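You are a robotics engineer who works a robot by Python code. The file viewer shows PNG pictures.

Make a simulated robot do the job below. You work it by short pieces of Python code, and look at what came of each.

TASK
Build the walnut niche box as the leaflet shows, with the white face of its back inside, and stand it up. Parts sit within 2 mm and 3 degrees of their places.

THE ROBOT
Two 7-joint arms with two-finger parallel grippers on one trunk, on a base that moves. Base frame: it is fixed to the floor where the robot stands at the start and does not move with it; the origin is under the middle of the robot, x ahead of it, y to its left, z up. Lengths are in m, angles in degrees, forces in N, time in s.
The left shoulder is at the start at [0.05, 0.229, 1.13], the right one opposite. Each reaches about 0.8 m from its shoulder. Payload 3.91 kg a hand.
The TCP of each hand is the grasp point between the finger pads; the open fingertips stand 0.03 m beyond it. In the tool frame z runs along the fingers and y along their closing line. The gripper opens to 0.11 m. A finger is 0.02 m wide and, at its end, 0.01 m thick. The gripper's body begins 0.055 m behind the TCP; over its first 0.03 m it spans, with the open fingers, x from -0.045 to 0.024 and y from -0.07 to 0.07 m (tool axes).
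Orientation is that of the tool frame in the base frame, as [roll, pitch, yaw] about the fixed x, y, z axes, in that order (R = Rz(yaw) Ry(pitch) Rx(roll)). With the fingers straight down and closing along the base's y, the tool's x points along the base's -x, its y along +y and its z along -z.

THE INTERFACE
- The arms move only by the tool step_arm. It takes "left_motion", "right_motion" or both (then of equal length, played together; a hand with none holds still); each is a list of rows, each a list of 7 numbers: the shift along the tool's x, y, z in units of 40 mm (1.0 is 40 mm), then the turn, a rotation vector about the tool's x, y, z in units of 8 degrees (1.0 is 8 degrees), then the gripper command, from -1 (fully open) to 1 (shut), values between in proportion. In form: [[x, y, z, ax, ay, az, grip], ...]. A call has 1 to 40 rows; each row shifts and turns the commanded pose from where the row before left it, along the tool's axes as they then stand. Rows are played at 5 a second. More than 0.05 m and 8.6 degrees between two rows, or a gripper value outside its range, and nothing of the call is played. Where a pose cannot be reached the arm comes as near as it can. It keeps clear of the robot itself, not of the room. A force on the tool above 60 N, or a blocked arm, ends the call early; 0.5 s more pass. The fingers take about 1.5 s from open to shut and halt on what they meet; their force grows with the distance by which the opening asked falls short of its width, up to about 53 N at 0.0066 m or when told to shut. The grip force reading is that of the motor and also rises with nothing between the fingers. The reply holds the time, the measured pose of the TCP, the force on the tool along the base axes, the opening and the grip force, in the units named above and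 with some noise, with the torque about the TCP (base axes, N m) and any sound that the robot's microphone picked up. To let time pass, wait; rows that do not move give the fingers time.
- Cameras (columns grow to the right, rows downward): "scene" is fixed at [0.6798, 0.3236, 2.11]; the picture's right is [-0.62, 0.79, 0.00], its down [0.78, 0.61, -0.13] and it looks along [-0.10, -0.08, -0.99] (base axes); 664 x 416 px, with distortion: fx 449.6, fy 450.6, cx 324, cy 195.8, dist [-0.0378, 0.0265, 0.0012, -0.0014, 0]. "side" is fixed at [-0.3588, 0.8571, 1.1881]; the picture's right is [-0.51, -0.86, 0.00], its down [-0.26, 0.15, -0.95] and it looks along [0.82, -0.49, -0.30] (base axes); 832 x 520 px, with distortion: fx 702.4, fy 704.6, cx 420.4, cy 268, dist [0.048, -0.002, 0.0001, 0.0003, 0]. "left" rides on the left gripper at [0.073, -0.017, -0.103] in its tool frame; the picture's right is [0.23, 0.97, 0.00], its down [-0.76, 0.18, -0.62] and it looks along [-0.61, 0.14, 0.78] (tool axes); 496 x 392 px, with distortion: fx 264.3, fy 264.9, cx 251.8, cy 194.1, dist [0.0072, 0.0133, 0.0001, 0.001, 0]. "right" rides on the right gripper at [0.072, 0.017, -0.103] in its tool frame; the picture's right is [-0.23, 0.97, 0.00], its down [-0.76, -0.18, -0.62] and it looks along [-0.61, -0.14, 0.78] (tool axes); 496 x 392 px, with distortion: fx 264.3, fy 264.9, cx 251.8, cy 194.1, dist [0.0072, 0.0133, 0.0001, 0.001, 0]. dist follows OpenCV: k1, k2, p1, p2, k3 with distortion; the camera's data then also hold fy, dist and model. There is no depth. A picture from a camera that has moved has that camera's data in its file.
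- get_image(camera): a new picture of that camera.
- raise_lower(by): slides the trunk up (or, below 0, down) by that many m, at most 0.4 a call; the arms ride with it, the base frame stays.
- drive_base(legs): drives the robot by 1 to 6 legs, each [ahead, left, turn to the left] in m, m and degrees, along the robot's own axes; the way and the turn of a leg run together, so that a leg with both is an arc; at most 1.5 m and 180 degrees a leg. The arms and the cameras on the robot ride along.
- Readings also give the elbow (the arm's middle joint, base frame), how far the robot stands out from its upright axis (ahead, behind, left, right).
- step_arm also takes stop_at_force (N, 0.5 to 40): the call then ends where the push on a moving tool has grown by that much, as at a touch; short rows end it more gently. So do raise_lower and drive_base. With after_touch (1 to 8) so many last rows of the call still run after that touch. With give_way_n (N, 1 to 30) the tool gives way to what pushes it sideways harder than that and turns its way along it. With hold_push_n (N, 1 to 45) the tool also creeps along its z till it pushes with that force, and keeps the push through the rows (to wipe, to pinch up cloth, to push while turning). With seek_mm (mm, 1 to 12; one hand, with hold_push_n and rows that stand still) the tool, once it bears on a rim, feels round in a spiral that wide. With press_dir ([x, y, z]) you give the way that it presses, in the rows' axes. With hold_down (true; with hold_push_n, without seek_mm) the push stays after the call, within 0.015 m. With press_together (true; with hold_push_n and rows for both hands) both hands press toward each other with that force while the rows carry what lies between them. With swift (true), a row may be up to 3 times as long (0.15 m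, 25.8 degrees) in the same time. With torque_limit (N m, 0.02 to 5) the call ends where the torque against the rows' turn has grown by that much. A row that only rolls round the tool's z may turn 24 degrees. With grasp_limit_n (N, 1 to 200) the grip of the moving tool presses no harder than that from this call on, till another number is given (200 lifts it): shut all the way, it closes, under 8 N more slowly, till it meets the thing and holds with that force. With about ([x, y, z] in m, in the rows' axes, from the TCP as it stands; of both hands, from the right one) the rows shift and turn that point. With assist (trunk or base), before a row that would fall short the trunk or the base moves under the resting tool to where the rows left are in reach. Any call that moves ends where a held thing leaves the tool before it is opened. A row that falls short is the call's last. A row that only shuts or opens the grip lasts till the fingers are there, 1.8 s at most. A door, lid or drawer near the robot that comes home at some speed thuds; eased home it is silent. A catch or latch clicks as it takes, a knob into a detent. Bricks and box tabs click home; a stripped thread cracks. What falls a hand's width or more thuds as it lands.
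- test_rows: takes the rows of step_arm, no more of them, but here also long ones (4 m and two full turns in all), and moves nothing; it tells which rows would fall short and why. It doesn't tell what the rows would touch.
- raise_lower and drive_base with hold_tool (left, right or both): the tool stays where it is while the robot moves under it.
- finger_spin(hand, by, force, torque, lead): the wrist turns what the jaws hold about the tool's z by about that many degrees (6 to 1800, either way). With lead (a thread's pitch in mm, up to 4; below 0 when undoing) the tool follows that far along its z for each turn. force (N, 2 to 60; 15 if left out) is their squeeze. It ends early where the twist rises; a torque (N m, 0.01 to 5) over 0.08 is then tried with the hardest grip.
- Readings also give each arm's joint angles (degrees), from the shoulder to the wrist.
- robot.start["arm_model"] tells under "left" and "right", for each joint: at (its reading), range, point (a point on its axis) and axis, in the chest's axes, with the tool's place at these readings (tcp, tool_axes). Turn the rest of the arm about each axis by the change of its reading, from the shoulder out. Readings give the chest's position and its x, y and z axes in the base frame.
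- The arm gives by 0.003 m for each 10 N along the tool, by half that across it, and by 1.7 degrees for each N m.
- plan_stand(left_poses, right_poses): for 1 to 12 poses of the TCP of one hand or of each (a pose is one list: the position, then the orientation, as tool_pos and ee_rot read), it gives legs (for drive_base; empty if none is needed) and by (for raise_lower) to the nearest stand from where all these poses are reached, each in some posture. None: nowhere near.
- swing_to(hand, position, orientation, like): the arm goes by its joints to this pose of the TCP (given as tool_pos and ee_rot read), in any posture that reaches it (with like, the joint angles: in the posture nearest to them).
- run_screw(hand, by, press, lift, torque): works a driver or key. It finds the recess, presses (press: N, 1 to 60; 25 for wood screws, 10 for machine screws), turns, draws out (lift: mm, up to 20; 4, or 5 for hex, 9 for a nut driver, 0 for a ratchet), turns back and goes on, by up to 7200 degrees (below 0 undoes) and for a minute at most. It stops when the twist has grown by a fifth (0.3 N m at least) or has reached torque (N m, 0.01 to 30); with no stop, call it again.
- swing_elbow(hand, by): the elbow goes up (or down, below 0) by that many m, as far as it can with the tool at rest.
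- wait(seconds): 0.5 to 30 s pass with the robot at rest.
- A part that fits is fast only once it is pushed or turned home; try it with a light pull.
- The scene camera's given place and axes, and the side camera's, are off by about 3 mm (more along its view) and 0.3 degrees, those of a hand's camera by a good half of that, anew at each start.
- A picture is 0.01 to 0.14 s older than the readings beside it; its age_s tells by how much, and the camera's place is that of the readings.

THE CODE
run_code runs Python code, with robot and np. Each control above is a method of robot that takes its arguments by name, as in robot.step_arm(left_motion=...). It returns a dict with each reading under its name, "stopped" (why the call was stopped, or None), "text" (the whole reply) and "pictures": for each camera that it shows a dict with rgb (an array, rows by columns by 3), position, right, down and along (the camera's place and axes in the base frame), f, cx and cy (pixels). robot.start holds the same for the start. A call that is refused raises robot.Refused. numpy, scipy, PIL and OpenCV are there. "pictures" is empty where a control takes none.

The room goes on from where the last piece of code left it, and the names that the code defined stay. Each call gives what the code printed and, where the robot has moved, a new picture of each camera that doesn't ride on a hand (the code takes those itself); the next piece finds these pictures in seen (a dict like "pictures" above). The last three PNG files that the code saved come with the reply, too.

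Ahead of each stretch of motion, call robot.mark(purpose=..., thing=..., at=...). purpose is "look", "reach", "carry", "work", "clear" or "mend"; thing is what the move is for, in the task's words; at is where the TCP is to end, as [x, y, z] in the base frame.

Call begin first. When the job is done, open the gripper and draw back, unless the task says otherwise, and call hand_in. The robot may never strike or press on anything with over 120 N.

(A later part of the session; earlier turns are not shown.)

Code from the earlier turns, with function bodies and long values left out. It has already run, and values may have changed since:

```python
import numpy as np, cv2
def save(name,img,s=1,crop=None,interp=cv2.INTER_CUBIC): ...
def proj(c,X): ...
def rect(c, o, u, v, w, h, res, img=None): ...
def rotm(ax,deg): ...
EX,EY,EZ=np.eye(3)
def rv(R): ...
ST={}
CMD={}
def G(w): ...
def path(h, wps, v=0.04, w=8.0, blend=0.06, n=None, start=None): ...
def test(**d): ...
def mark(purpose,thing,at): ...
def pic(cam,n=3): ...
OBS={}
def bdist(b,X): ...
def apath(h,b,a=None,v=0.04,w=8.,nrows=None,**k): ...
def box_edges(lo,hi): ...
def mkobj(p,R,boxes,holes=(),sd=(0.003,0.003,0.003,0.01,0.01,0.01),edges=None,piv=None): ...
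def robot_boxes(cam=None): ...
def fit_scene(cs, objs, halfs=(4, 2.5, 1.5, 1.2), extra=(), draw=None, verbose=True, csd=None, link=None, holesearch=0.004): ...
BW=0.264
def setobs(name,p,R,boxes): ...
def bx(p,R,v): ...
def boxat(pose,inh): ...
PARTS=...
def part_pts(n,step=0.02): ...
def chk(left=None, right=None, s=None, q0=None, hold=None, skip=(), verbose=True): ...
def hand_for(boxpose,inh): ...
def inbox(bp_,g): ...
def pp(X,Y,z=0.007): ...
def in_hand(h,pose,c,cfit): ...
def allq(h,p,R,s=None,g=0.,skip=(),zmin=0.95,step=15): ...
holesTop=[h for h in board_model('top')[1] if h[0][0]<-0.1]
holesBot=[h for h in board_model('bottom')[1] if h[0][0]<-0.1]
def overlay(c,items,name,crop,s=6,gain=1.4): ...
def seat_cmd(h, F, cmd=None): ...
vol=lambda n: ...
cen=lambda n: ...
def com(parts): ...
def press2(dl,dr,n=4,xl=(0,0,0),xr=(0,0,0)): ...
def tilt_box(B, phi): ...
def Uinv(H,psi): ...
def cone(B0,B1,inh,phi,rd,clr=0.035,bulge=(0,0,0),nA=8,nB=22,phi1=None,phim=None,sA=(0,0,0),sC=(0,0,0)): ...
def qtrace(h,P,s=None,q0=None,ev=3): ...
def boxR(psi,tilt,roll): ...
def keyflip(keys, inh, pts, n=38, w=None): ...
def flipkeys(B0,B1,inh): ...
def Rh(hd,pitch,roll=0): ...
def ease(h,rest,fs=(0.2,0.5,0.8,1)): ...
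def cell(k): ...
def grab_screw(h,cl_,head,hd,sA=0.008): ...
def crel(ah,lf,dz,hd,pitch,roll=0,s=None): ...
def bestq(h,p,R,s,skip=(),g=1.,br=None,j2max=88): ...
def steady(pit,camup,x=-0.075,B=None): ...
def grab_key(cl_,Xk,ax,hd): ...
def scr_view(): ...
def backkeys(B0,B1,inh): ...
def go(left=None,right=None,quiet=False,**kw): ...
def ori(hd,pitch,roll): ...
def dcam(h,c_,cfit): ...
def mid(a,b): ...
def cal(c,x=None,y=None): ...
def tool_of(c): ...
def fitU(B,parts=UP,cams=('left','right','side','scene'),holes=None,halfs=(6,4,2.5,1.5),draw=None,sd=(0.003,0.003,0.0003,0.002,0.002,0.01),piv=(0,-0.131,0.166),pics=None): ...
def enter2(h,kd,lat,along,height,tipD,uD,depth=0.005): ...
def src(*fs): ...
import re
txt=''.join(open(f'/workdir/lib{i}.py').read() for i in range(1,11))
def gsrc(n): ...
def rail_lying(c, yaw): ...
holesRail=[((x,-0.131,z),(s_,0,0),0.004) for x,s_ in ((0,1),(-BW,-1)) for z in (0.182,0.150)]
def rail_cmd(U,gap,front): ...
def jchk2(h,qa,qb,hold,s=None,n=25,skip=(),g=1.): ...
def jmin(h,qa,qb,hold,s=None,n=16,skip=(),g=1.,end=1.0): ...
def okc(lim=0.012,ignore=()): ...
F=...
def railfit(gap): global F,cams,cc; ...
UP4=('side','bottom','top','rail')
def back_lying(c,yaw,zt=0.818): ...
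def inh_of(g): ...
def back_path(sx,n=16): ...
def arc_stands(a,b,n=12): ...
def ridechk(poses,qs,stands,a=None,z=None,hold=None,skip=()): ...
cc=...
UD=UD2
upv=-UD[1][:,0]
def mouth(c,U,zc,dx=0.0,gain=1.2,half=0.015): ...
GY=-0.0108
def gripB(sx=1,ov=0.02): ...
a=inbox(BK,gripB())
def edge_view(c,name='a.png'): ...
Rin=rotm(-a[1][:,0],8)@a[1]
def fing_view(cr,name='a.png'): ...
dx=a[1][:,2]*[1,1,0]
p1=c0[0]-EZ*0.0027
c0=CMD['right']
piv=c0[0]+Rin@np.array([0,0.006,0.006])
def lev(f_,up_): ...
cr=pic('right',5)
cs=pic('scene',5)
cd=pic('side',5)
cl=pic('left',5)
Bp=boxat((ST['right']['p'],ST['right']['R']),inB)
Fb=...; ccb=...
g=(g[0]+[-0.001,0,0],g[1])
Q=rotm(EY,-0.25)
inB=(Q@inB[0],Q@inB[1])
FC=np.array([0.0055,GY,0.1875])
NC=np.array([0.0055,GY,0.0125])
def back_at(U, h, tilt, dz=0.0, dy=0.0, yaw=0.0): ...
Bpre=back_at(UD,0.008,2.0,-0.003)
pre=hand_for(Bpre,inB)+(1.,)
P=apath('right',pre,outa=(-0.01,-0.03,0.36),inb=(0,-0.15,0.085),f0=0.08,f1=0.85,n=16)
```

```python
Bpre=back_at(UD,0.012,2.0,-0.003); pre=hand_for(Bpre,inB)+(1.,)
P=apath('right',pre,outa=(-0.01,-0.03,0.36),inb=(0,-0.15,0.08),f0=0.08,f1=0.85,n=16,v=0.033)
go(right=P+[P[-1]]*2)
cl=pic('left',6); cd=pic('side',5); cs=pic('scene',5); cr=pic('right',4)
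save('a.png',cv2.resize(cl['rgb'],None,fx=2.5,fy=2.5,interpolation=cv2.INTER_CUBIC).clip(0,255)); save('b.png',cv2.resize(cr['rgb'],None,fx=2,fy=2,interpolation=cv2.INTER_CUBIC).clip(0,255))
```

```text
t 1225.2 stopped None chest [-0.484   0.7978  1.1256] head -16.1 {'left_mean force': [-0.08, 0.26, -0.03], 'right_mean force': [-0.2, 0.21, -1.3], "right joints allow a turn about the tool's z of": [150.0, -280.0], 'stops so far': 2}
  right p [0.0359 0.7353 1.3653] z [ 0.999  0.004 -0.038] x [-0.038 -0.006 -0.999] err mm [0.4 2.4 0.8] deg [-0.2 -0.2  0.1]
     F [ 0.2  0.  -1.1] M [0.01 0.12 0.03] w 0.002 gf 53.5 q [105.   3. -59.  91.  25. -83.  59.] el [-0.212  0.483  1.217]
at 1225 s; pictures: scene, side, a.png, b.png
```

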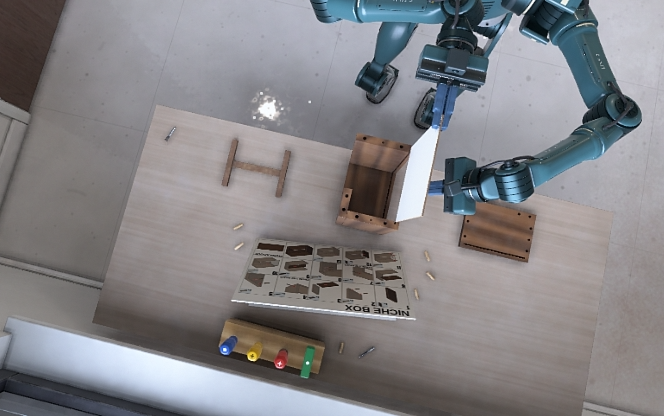

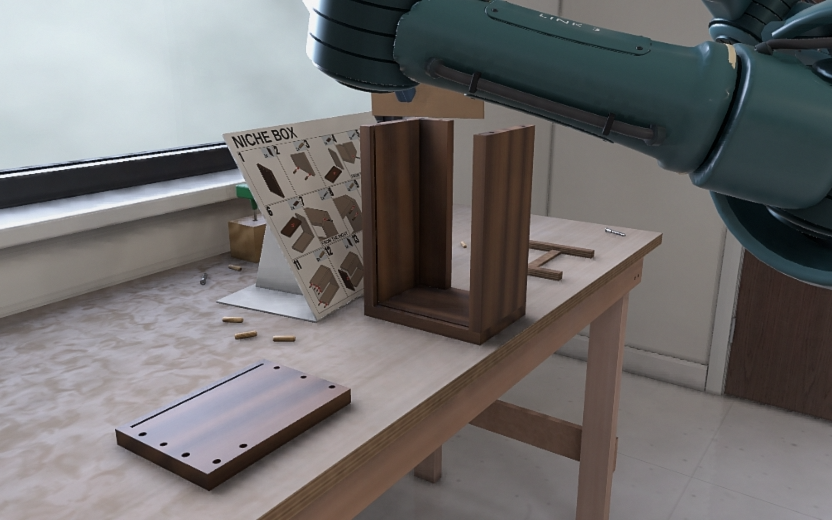

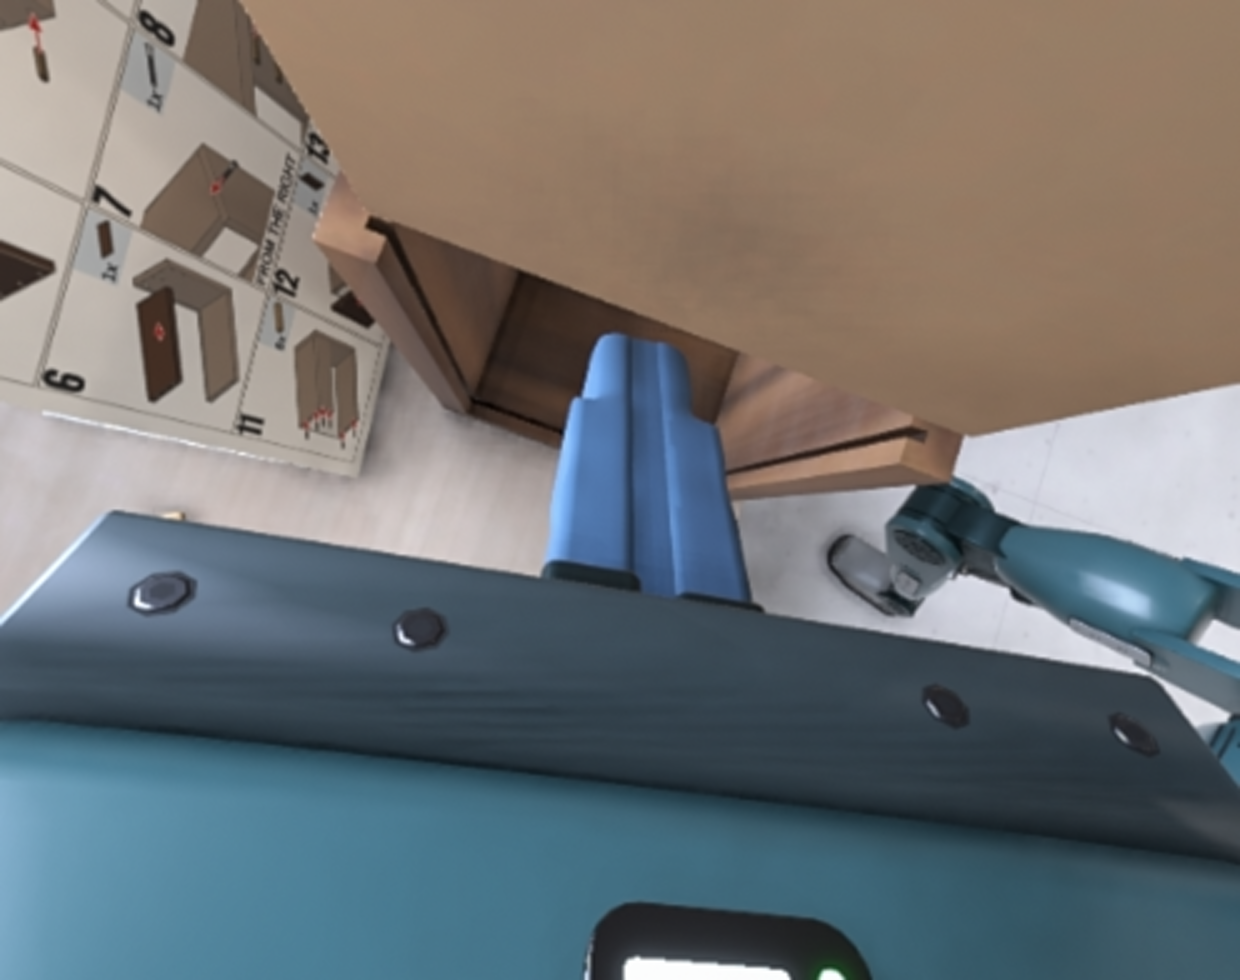

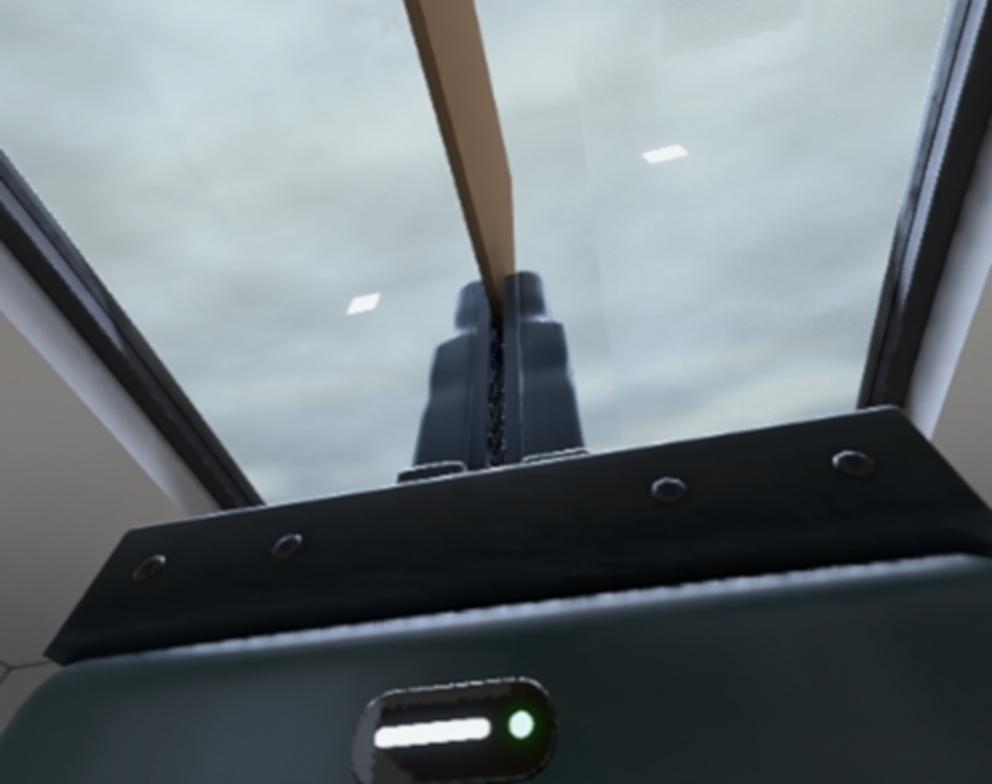

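```python
HOL=holesTop+holesBot+holesRail[2:]
def sil_edges(part,pose,camp):
    lo,hi=[np.array(v,float) for v in PARTS[part]]; cb=pose[1].T@(camp-pose[0]); out=[]
    for a_,b_ in box_edges(lo,hi):
        vis=[(cb[k]>hi[k]) if abs(a_[k]-hi[k])<1e-9 else (cb[k]<lo[k]) for k in range(3) if abs(a_[k]-b_[k])<1e-9]
        if sum(vis)==1: out.append((a_,b_))
    return out
msrc=[x for x in re.finditer(r'^def fit_scene\(.*?(?=^\S)',txt+'\nX',re.S|re.M)][-1].group(0)
exec(msrc.replace("for a,b in objs[n]['edges']:","for a,b in (objs[n]['edges'](p,R,c) if callable(objs[n]['edges']) else objs[n]['edges']):"))
def backfit(Bp,cams=None,draw=None,halfs=(5,3,2,1.3),verbose=False):
    global F,cc,CAMS
    CAMS=cams or [pic(n,5) for n in ('left','side','scene')]
    A=mkobj(*UD,[PARTS[n] for n in UP4],holes=HOL,piv=(-BW,GY,0.1),sd=(0.0007,0.0007,0.0002,0.0005,0.0005,0.003))
    B=mkobj(*Bp,[PARTS['back']],piv=(0.0055,GY,0.1),sd=(0.002,0.002,0.002,0.006,0.006,0.01),edges=lambda p,R,c:sil_edges('back',(p,R),c['position']))
    F,cc=fit_scene(CAMS,{'A':A,'B':B},halfs=halfs,draw=draw,verbose=verbose)
    for nm,v in (('far',FC),('near',NC),('top near',NC-[0.275,0,0])):
        d=F['A'][1].T@(bx(*F['B'],v)-F['A'][0]); print(nm,'h %.1f dy %.2f dX %.2f'%((-BW-d[0])*1e3,(d[1]-GY)*1e3,(d[2]-v[2])*1e3),end=' | ')
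    print('turn',rv(F['A'][1].T@F['B'][1]).round(2))
    ims=[]
    for v,zc in ((FC,0.185),(NC,0.015)):
        im=mouth(cc[0],F['A'],zc); o=bx(*F['A'],(-BW,-0.0102-0.015,zc+0.015)); n_=F['A'][1][:,0]
        for w_ in ([0,0,-0.04*np.sign(zc-0.1)],[-0.02,0,0]):
            Xs=np.array([bx(*F['B'],v+[0,0.0015,0]+f_*np.array(w_)) for f_ in np.linspace(0,1,40)]); dv=Xs-cc[0]['position']; Xp=cc[0]['position']+dv*((o-cc[0]['position'])@n_/(dv@n_))[:,None]
            for X in Xp: cv2.circle(im,(int((X-o)@-F['A'][1][:,2]/0.00005),int((X-o)@F['A'][1][:,1]/0.00005)),1,(0,255,0),-1)
        ims.append(im)
    save('m.png',np.hstack(ims))
def mouth(c,U,zc,dx=0.0,gain=1.4,half=0.015):
    im=np.clip(rect(c,bx(*U,(-BW-dx,-0.0102-half,zc+half)),-U[1][:,2],U[1][:,1],2*half,2*half,0.00005)*gain,0,255).astype(np.uint8).copy()
    zs=(0.182,0.188) if zc>0.1 else (0.012,0.018); P_=[(int((zc+half-z)/0.00005),int((y+0.0102+half)/0.00005)) for y,z in ((GY-0.002,zs[0]),(GY+0.002,zs[1]))]
    cv2.rectangle(im,P_[0],P_[1],(255,0,0),1); return im
backfit(boxat((ST['right']['p'],ST['right']['R']),inB),[cl,cd,cs],draw=['a.png','b.png'],verbose=True)
```

```text
A moved [-0.   0.3 -0.1] [ 0.01 -0.01  0.  ] sd [0.4 0.4 0.2] [0.02 0.02 0.04]
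B moved [-0.9 -0.6  0.3] [ 0.54 -0.07 -0.07] sd [0.5 0.4 0.4] [0.06 0.14 0.08]
 relative sd [0.2  0.12 0.36]
 cams [('left', [-0.1, -0.2, 0.8]), ('side', [0.3, 0.2, -0.1]), ('scene', [0.1, -0.3, 0.6])]
 fits [('left', 'A', 36, 0.5), ('left', 'B', 32, 0.3), ('side', 'A', 105, 0.3), ('scene', 'A', 67, 0.5), ('scene', 'B', 15, 0.4)]
far h 13.8 dy 0.79 dX -2.65 | near h 19.2 dy 0.65 dX -2.56 | top near h 294.1 dy -0.80 dX 5.98 | turn [-0.04  1.78  0.3 ]
at 1225 s; pictures: a.png, b.png, m.png
```

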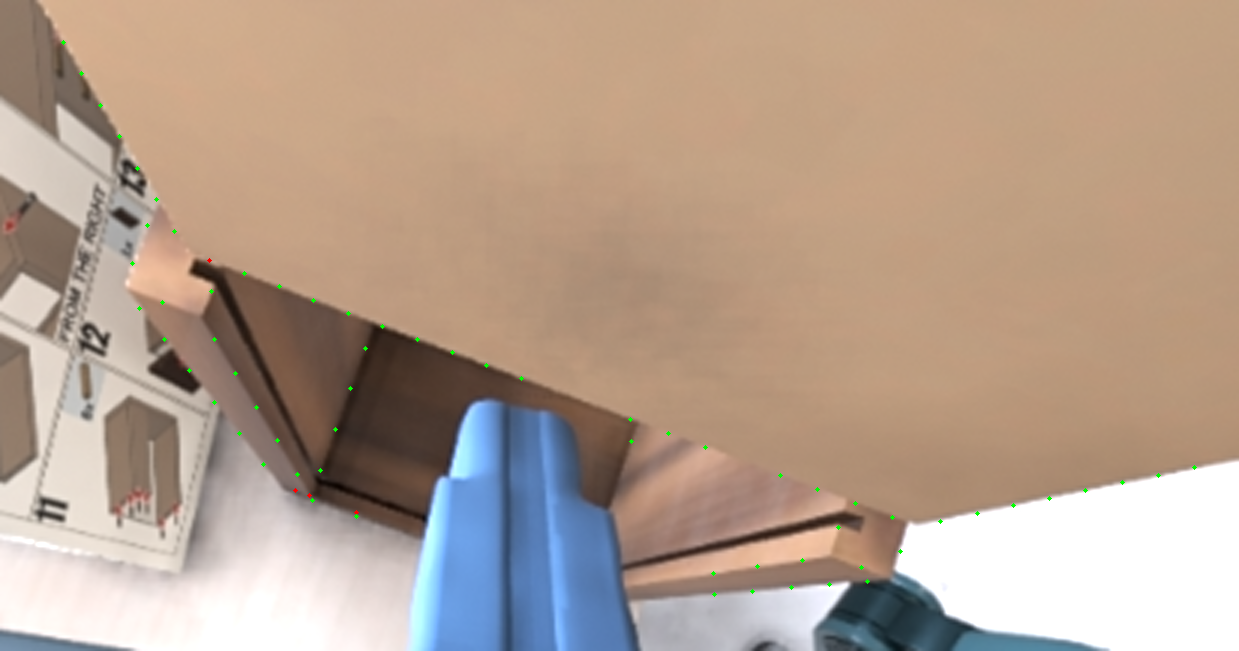

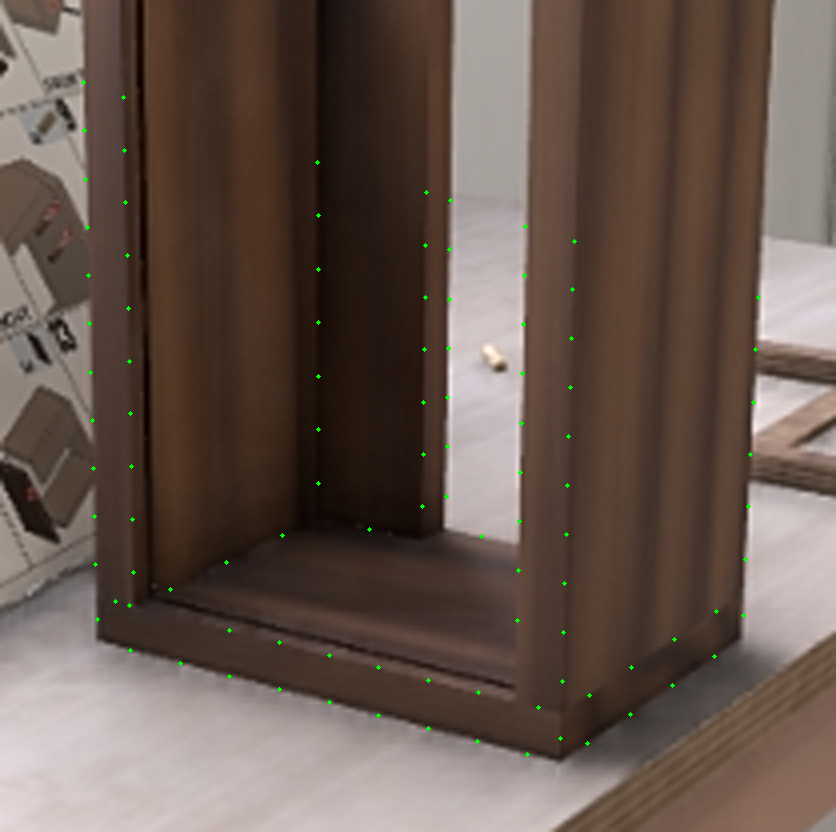

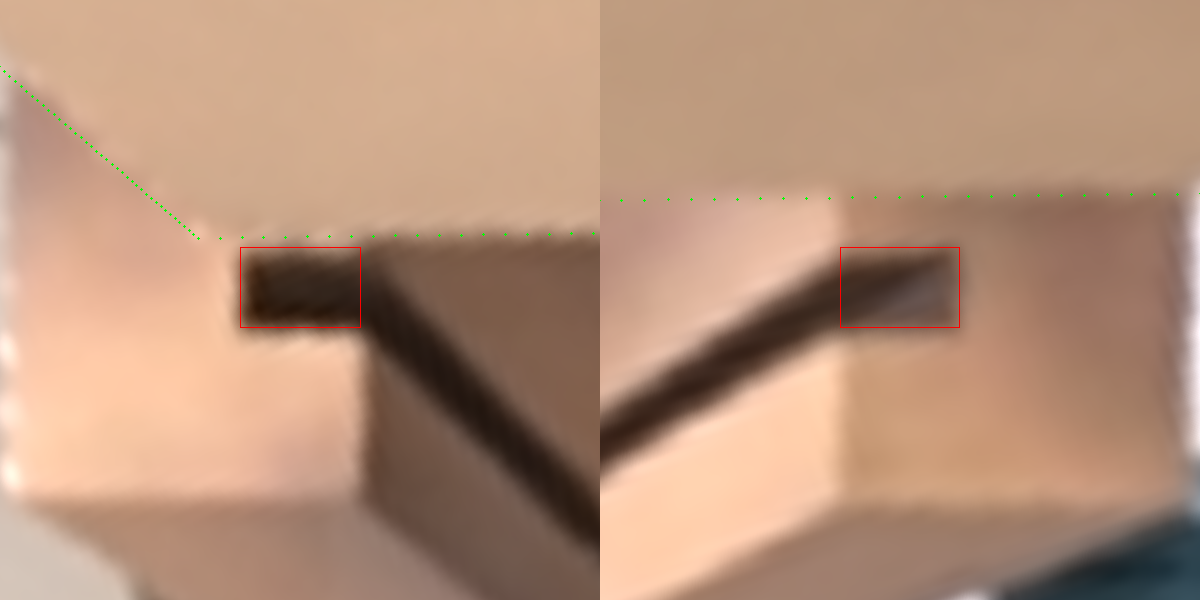

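```python
def move_to(D,h='right'):
    c=CMD[h]; Q=D[1]@F['B'][1].T; return (D[0]+Q@(c[0]-F['B'][0]),Q@c[1],1.)
def cams3():
    cs_=[pic(n,5) for n in ('left','side','scene')]
    cs_[1]['rb']=[(b[0],b[1],np.minimum(b[2],[0.04,0.04,9]) if b[2][2]>0.15 else b[2]) for b in robot_boxes('side')]; return cs_
D=back_at(F['A'],0.002,1.9,-0.0028,0.0002); t_=move_to(D)
P=path('right',[t_],n=3); go(right=P+[P[-1]]*2)
backfit(D,cams3(),draw=[None,'b.png'],verbose=True)
```

```text
t 1226.4 stopped None chest [-0.484   0.7978  1.1256] head -16.1 {'left_mean force': [0.3, 0.05, -0.27], 'right_mean force': [-0.19, -0.21, -1.4], "right joints allow a turn about the tool's z of": [150.0, -290.0], 'stops so far': 2}
  right p [0.0344 0.7323 1.3528] z [ 0.999  0.006 -0.042] x [-0.042 -0.005 -0.999] err mm [-1.4 -1.6 -0.3] deg [ 0.1 -0.1  0.2]
     F [ 0.6  0.6 -0.8] M [-0.01  0.1   0.03] w 0.002 gf 53.1 q [104.   3. -60.  93.  24. -84.  60.] el [-0.21   0.48   1.207]
A moved [-0.1  0.3 -0.1] [ 0.01 -0.02  0.04] sd [0.4 0.4 0.2] [0.02 0.02 0.03]
B moved [-0.  -0.3 -0.2] [0.31 0.09 0.03] sd [0.5 0.4 0.3] [0.05 0.14 0.08]
 relative sd [0.2  0.12 0.21]
 cams [('left', [-0.2, -0.3, 0.7]), ('side', [0.4, 0.2, -0.1]), ('scene', [0.1, -0.2, 0.6])]
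 fits [('left', 'A', 36, 0.5), ('left', 'B', 27, 0.4), ('side', 'A', 146, 0.4), ('side', 'B', 5, 0.4), ('scene', 'A', 67, 0.5), ('scene', 'B', 14, 0.5)]
far h 1.6 dy -0.08 dX -2.76 | near h 7.7 dy -0.10 dX -2.65 | top near h 282.6 dy -1.55 dX 6.93 | turn [-0.   2.   0.3]
at 1226 s; pictures: scene, side, b.png, m.png
```

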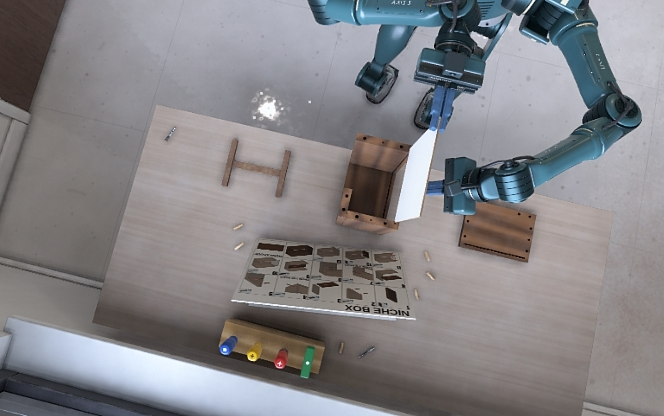

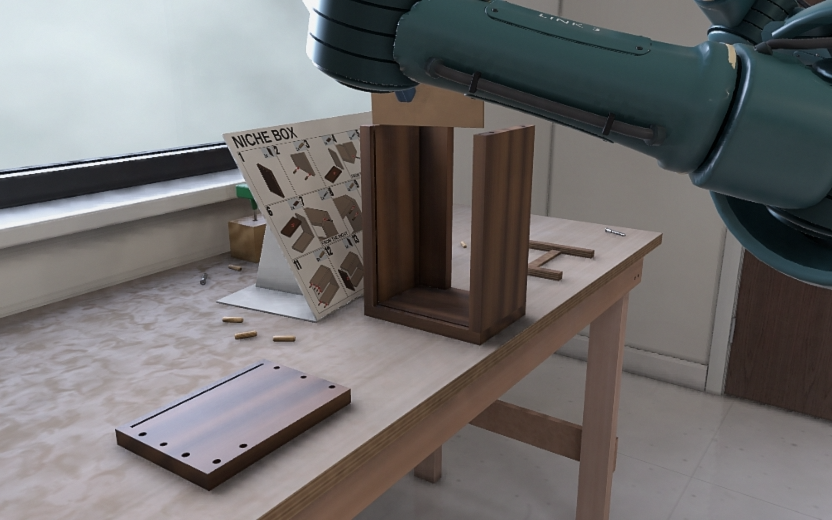

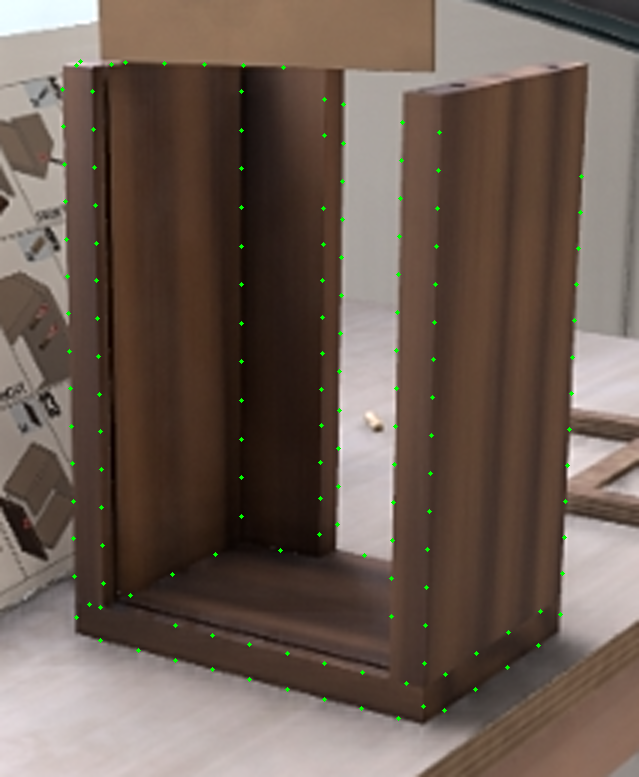

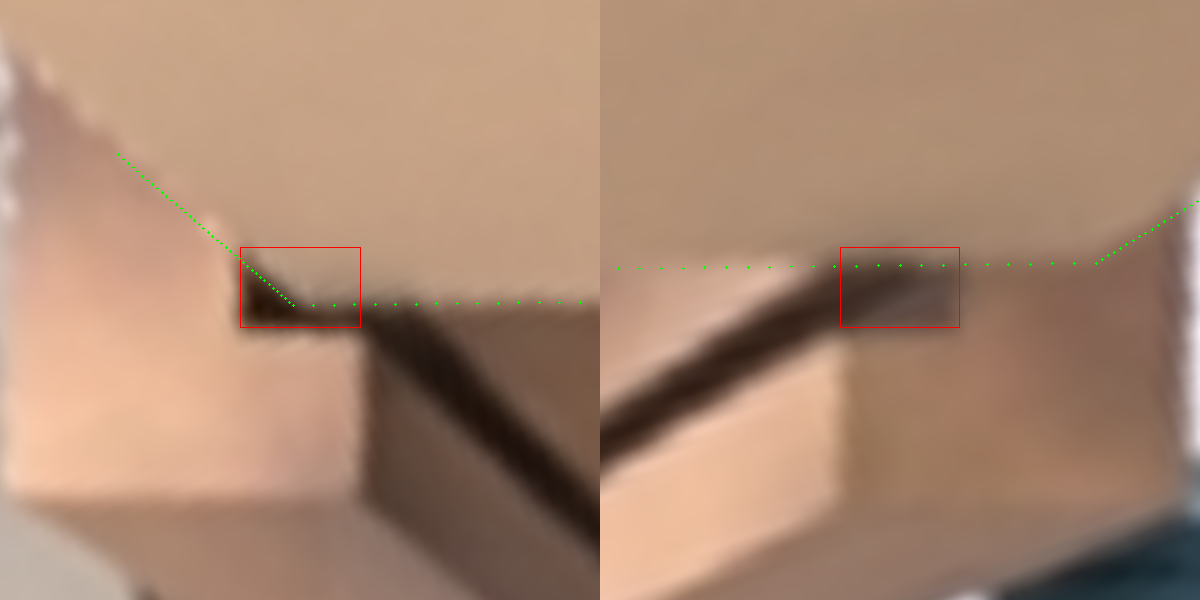

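```python
c0=CMD['right']; U=F['A']; ex,ey=U[1][:,2],U[1][:,1]
P=[(c0[0]+ey*0.0003-upv*d_+ex*x_,c0[1],1.) for d_,x_ in ((0.001,0),(0.003,0.0002),(0.0048,0.001),(0.005,0.0024),(0.005,0.003))]
mark('work','back',inbox(UD,gripB())[0]+upv*0.02); go(right=P+[P[-1]]*2)
backfit((F['B'][0]+P[-1][0]-c0[0],F['B'][1]),cams3())
```

```text
t 1227.8 stopped None chest [-0.484   0.7978  1.1256] head -16.1 {'left_mean force': [0.11, -0.06, 0.16], 'right_mean force': [0.06, -0.6, -1.87], "right joints allow a turn about the tool's z of": [150.0, -290.0], 'stops so far': 2}
  right p [0.0391 0.7332 1.3486] z [ 0.999  0.002 -0.042] x [-0.042 -0.006 -0.999] err mm [ 0.3 -1.   0.5] deg [ 0.1 -0.1  0. ]
     F [-0.   0.9 -1.6] M [0.02 0.08 0.03] w 0.002 gf 52.6 q [103.   3. -60.  93.  23. -83.  60.] el [-0.213  0.478  1.206]
far h -3.1 dy 0.18 dX -0.03 | near h 2.9 dy 0.16 dX 0.07 | top near h 277.7 dy -1.10 dX 9.45 | turn [-0.    1.95  0.26]
at 1228 s; pictures: scene, side, m.png
```

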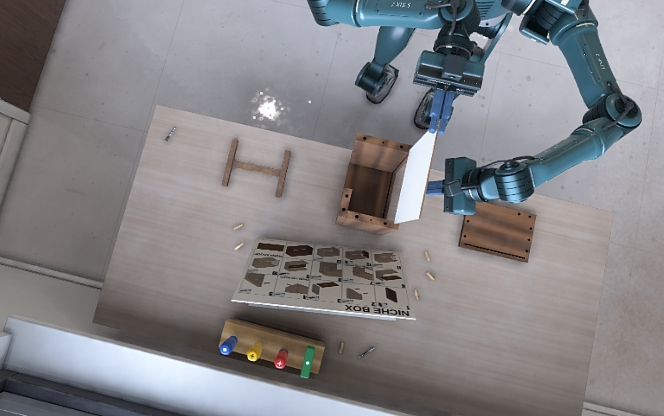

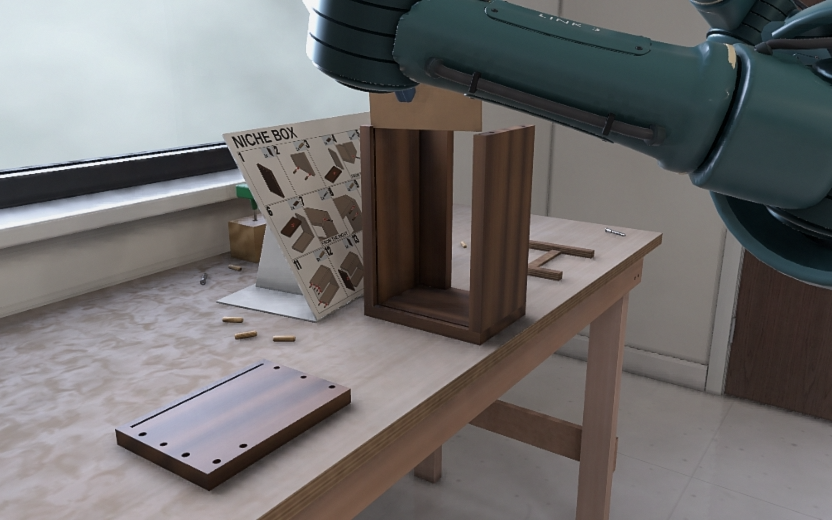

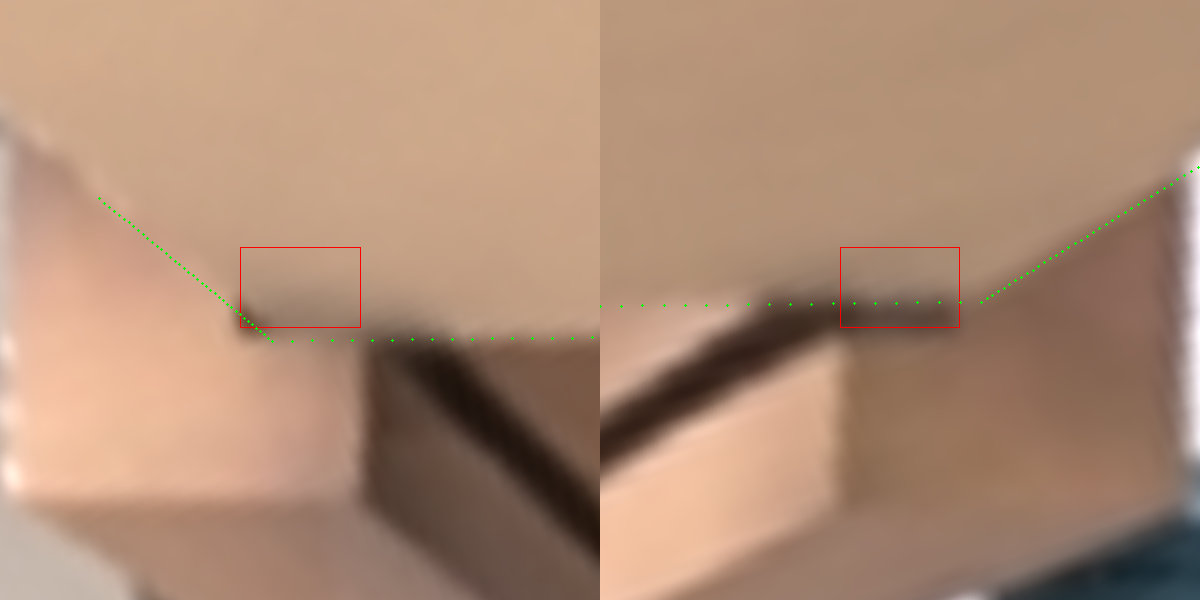

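```python
U=F['A']
def back_at2(U,h,tilt,dz,dy,oop):
    Rr=U[1]@rotm(EZ,oop)@rotm(EY,tilt); Xc=bx(*U,(-BW-h,GY+dy,0.1875+dz)); return Xc-Rr@FC,Rr
keys=[(-0.004,1.8,0.0003,0.26),(-0.0055,1.4,0.0004,0.24),(-0.008,0.9,0.0004,0.2),(-0.012,0.4,0.0002,0.15),(-0.018,0.1,0.0001,0.1),(-0.024,0.0,0.0,0.05)]
Ds=[back_at2(U,h_,t_,dz_,0.0002,o_) for h_,t_,dz_,o_ in keys]; P=[move_to(D) for D in Ds]
go(right=P+[P[-1]]*2,stop_at_force=5)
backfit(Ds[-1],cams3())
```

```text
t 1229.1 stopped stopped in row 4 (right hand): the force on the tool changed by as much as was asked; the commanded pose now lies on the row's line, as far along as the tool got chest [-0.4829  0.7979  1.1244] head -16.1 {"right joints allow a turn about the tool's z of": [150.0, -290.0], 'stops so far': 2, 'stopped in row 4 (right hand)': "the force on the tool changed by as much as was asked; the commanded pose now lies on the row's line, as far along as the tool got"}
  right p [0.0353 0.7349 1.3439] z [ 1.     0.002 -0.025] x [-0.025 -0.008 -1.   ] err mm [0. 0. 0.] deg [0. 0. 0.]
     F [-0.2  0.3 -0.4] M [ 0.13  0.04 -0.02] w 0.002 gf 53.2 q [103.   4. -61.  94.  23. -83.  62.] el [-0.214  0.476  1.206]
far h -17.2 dy 0.21 dX 0.82 | near h -15.2 dy 0.13 dX 0.83 | top near h 259.8 dy 0.65 dX 4.05 | turn [-0.03  0.67 -0.11]
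at 1229 s; pictures: scene, side, m.png
```

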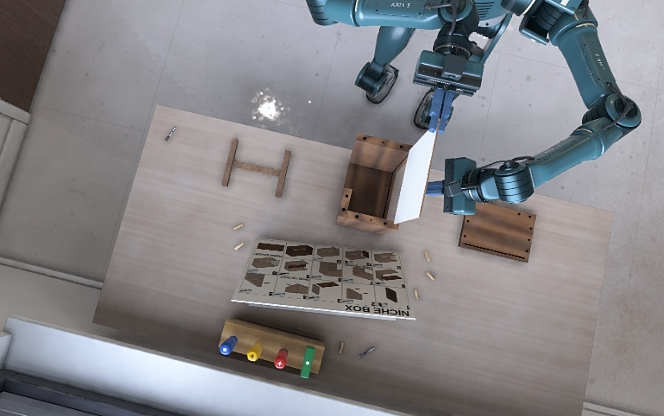

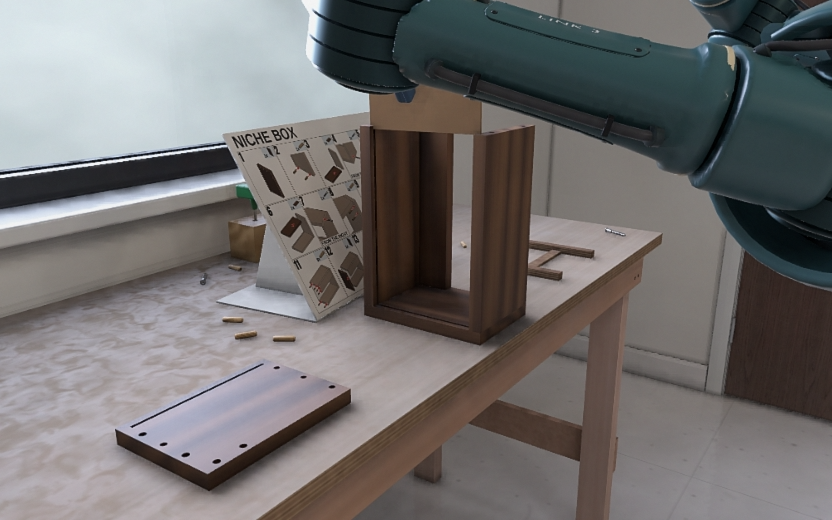

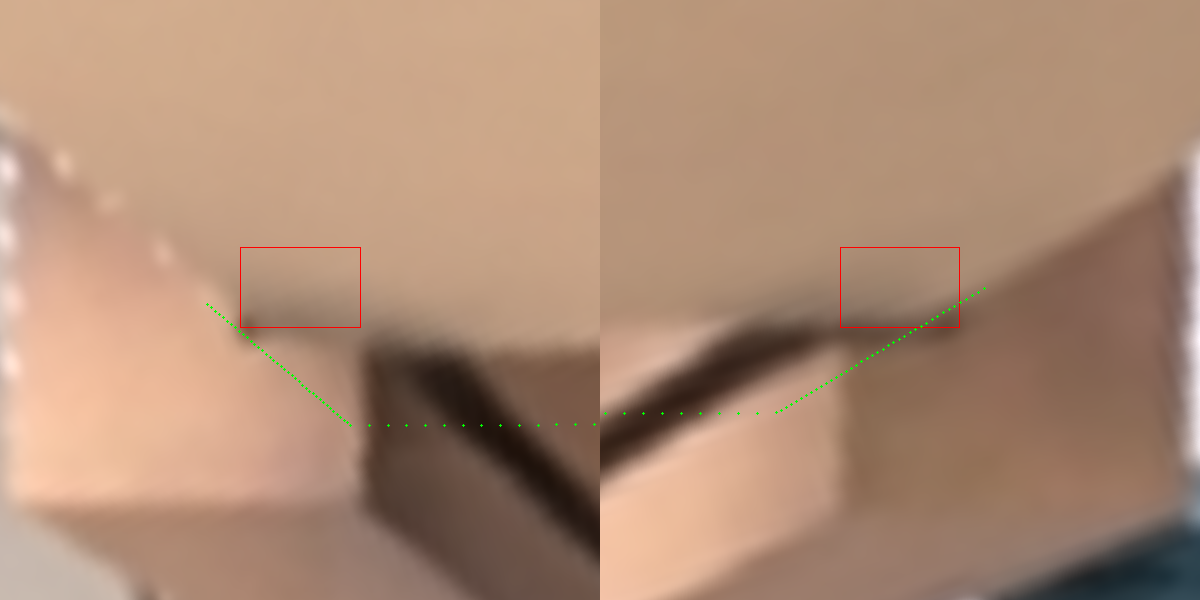

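```python
print(ST['raw']['text'][:900])
backfit(back_at2(U,-0.005,1.3,0.0,0.0002,0.2),cams3(),draw=[None,'b.png'],verbose=True)
c=CAMS[1]; uv=proj(cc[1],bx(*U,(-BW,GY,0.015))).astype(int); save('a.png',cv2.resize(np.clip(c['rgb'][uv[1]-15:uv[1]+15,uv[0]-25:uv[0]+25]*1.6,0,255),None,fx=20,fy=20,interpolation=cv2.INTER_CUBIC))
```

```text
time_s: 1229.1
left_tool_pos: [0.432, 0.4113, 1.1472]
left_ee_rot: [-179.5, -42.0, -56.3]
left_force: [-0.1, 0.4, 0.3]
left_wrist_torque: [0.02, 0.02, 0.04]
left_grip_width: 0.0001
left_grip_force: 40.7
left_joint angles: [108.6, 39.6, -90.3, 72.4, -58.4, 68.7, -31.9]
left_elbow: [0.0911, 0.6219, 1.2057]
right_tool_pos: [0.3652, 0.3321, 1.3439]
right_ee_rot: [-163.1, 88.5, -138.1]
right_force: [-0.3, 0.2, -0.4]
right_wrist_torque: [0.1, 0.09, -0.02]
right_grip_width: 0.002
right_grip_force: 53.2
right_joint angles: [103.3, 4.2, -61.3, 94.3, 22.7, -83.1, 61.5]
right_elbow: [0.2476, -0.0077, 1.2061]
right joints allow a turn about the tool's z of: [150.0, -290.0]
trunk travel left (down, up): [-0.345, 0.158]
robot x, y, heading: [-0.131, 0.1731, 8.8]
stands out: [0.636, 0.295, 0.473, 0.295]
chest position: [-0.1315, 0.1713, 1.1244]
chest axes: [[0.9883, 0.1522, 0.0001], [-0.1522, 0.9883, 0
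A moved [-0.2  0.3 -0. ] [ 0.01 -0.01  0.04] sd [0.4 0.4 0.2] [0.02 0.02 0.03]
B moved [ 0.8 -0.1  0.1] [-0.   -0.15 -0.13] sd [0.5 0.4 0.3] [0.05 0.13 0.08]
 relative sd [0.22 0.12 0.21]
 cams [('left', [-0.1, -0.2, 0.6]), ('side', [0.4, 0.1, -0.2]), ('scene', [-0.1, -0.2, 0.3])]
 fits [('left', 'A', 34, 0.5), ('left', 'B', 26, 0.6), ('side', 'A', 143, 0.4), ('side', 'B', 6, 0.1), ('scene', 'A', 67, 0.5), ('scene', 'B', 13, 0.5)]
far h -4.6 dy -0.17 dX 0.87 | near h -1.1 dy 0.28 dX 0.91 | top near h 273.8 dy -0.67 dX 6.43 | turn [0.15 1.15 0.2 ]
at 1229 s; pictures: b.png, m.png, a.png
```

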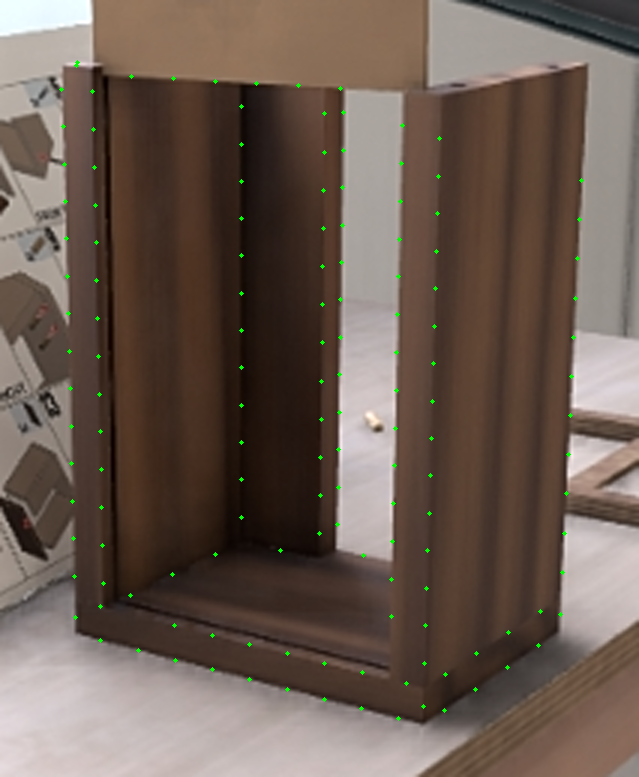

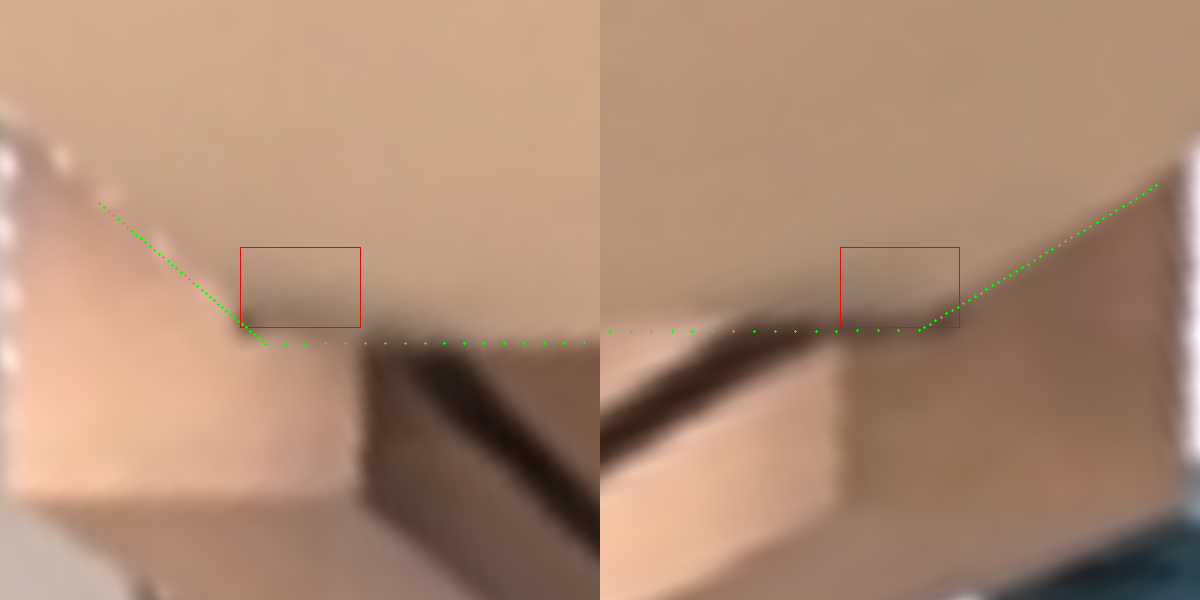

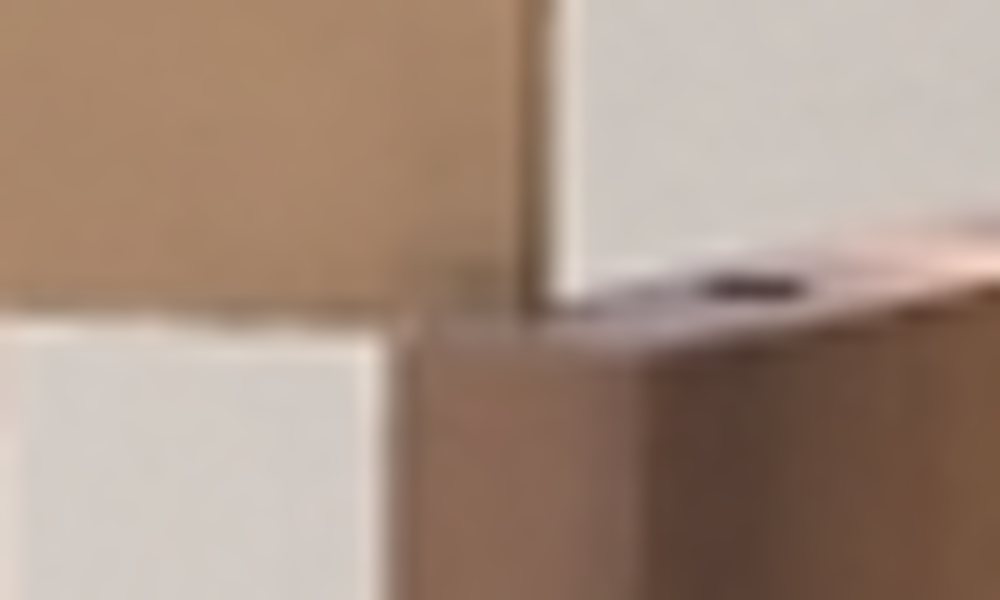

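```python
c0=CMD['right']
P=[(c0[0]+ey*y_-upv*d_,c0[1],1.) for y_,d_ in ((0.0008,-0.0005),(0.0015,-0.0005),(0.0015,0.001),(0.0015,0.003),(0.0015,0.0055))]
go(right=P+[P[-1]]*2,stop_at_force=4)
dz=c0[0][2]-ST['right']['p'][2]; print(dz)
backfit(back_at2(U,-0.005-dz,1.3,0.0004,0.0002,0.2),cams3(),verbose=False)
```

```text
t 1230.7 stopped None chest [-0.4829  0.7979  1.1245] head -16.1 {'left_mean force': [-0.05, 0.37, 0.28], 'right_mean force': [-0.42, -0.28, -0.9], "right joints allow a turn about the tool's z of": [150.0, -290.0], 'stops so far': 2}
  right p [0.0361 0.7345 1.3396] z [ 1.     0.002 -0.027] x [-0.027 -0.008 -1.   ] err mm [ 0.8 -1.9  1.2] deg [-0.   0.1 -0. ]
     F [-0.4  0.7 -1.2] M [-0.03  0.32  0.  ] w 0.002 gf 53.6 q [103.   4. -62.  95.  22. -83.  62.] el [-0.21   0.477  1.202]
0.0043000000000001926
far h -10.2 dy 0.54 dX 0.94 | near h -7.0 dy 0.70 dX 0.97 | top near h 268.0 dy 0.52 dX 5.99 | turn [0.05 1.05 0.04]
at 1231 s; pictures: scene, side, m.png
```

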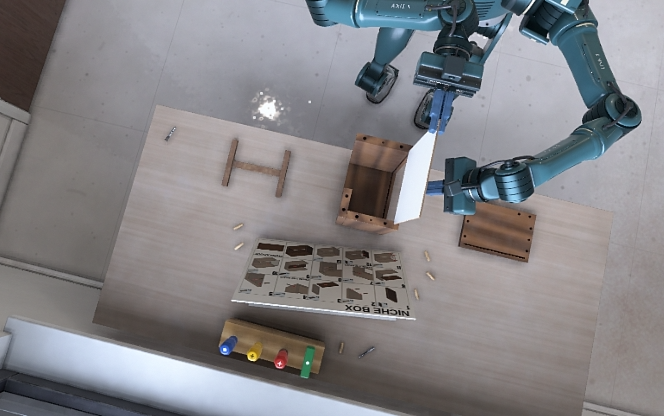

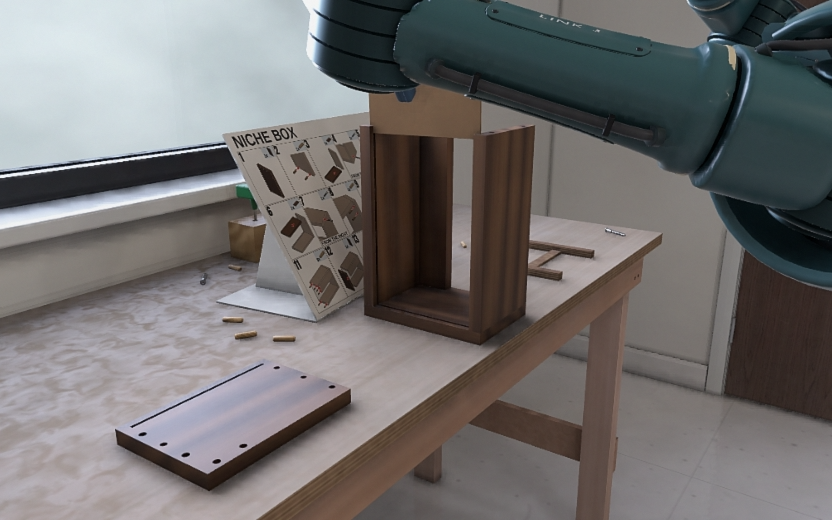

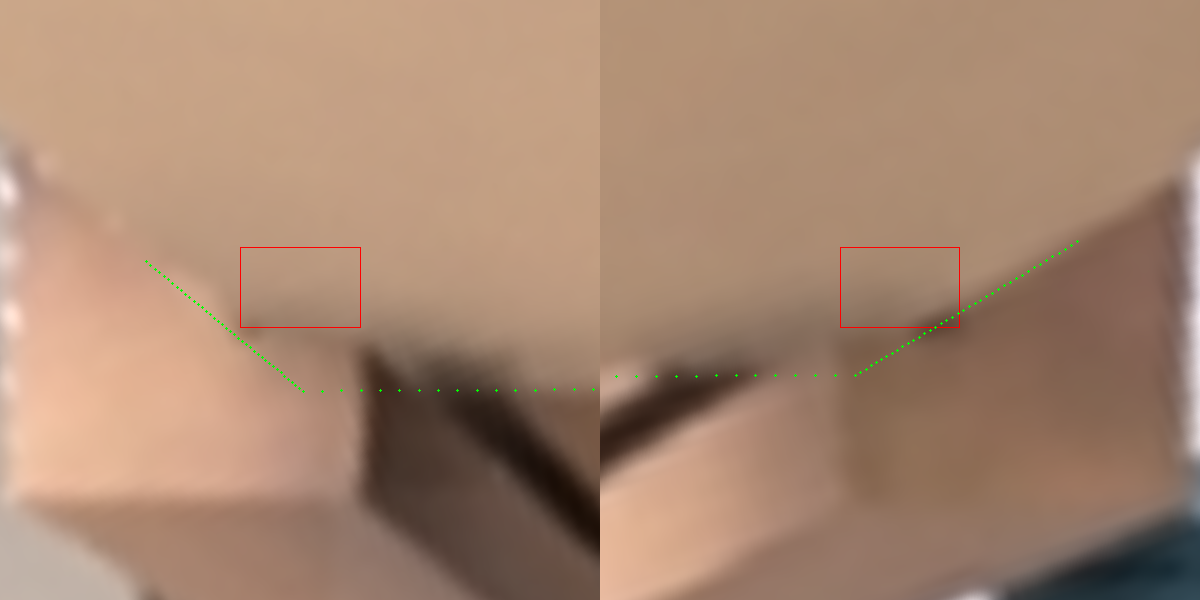

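```python
U=F['A']; c0=CMD['right']
def cmd_for(h_,f_=1.):
    t_=move_to(back_at2(U,h_,1.05*(1-f_),0.0009*(1-f_)+0.0002*f_,0.0003,0.0)); return (t_[0],rotm(ey,0.3*f_)@t_[1],1.)
P=[cmd_for(h_,f_) for h_,f_ in ((-0.012,0.3),(-0.017,0.65),(-0.024,0.9),(-0.033,1),(-0.043,1),(-0.05,1))]
r=go(right=P+[P[-1]]*2)
backfit(back_at2(U,-0.05,0,0.0,0.0002,0.),cams3(),verbose=False)
```

```text
t 1232.4 stopped None chest [-0.4828  0.7979  1.1245] head -16.1 {'left_mean force': [-0.18, -0.07, -0.17], 'right_mean force': [0.24, -0.26, -1.46], "right joints allow a turn about the tool's z of": [150.0, -310.0], 'stops so far': 2}
  right p [0.0316 0.7357 1.2975] z [ 1.     0.    -0.009] x [-0.009 -0.005 -1.   ] err mm [ 1.9 -0.4  2.2] deg [ 0.2 -0.2 -0.1]
     F [-0.4  0.3 -0.4] M [-0.05  0.08 -0.08] w 0.002 gf 53.0 q [ 97.   6. -65. 101.  16. -84.  66.] el [-0.207  0.467  1.174]
far h -50.1 dy 0.19 dX 1.30 | near h -49.8 dy 1.42 dX 1.30 | top near h 225.2 dy 0.93 dX 1.71 | turn [0.4  0.09 0.1 ]
at 1232 s; pictures: scene, side, m.png
```

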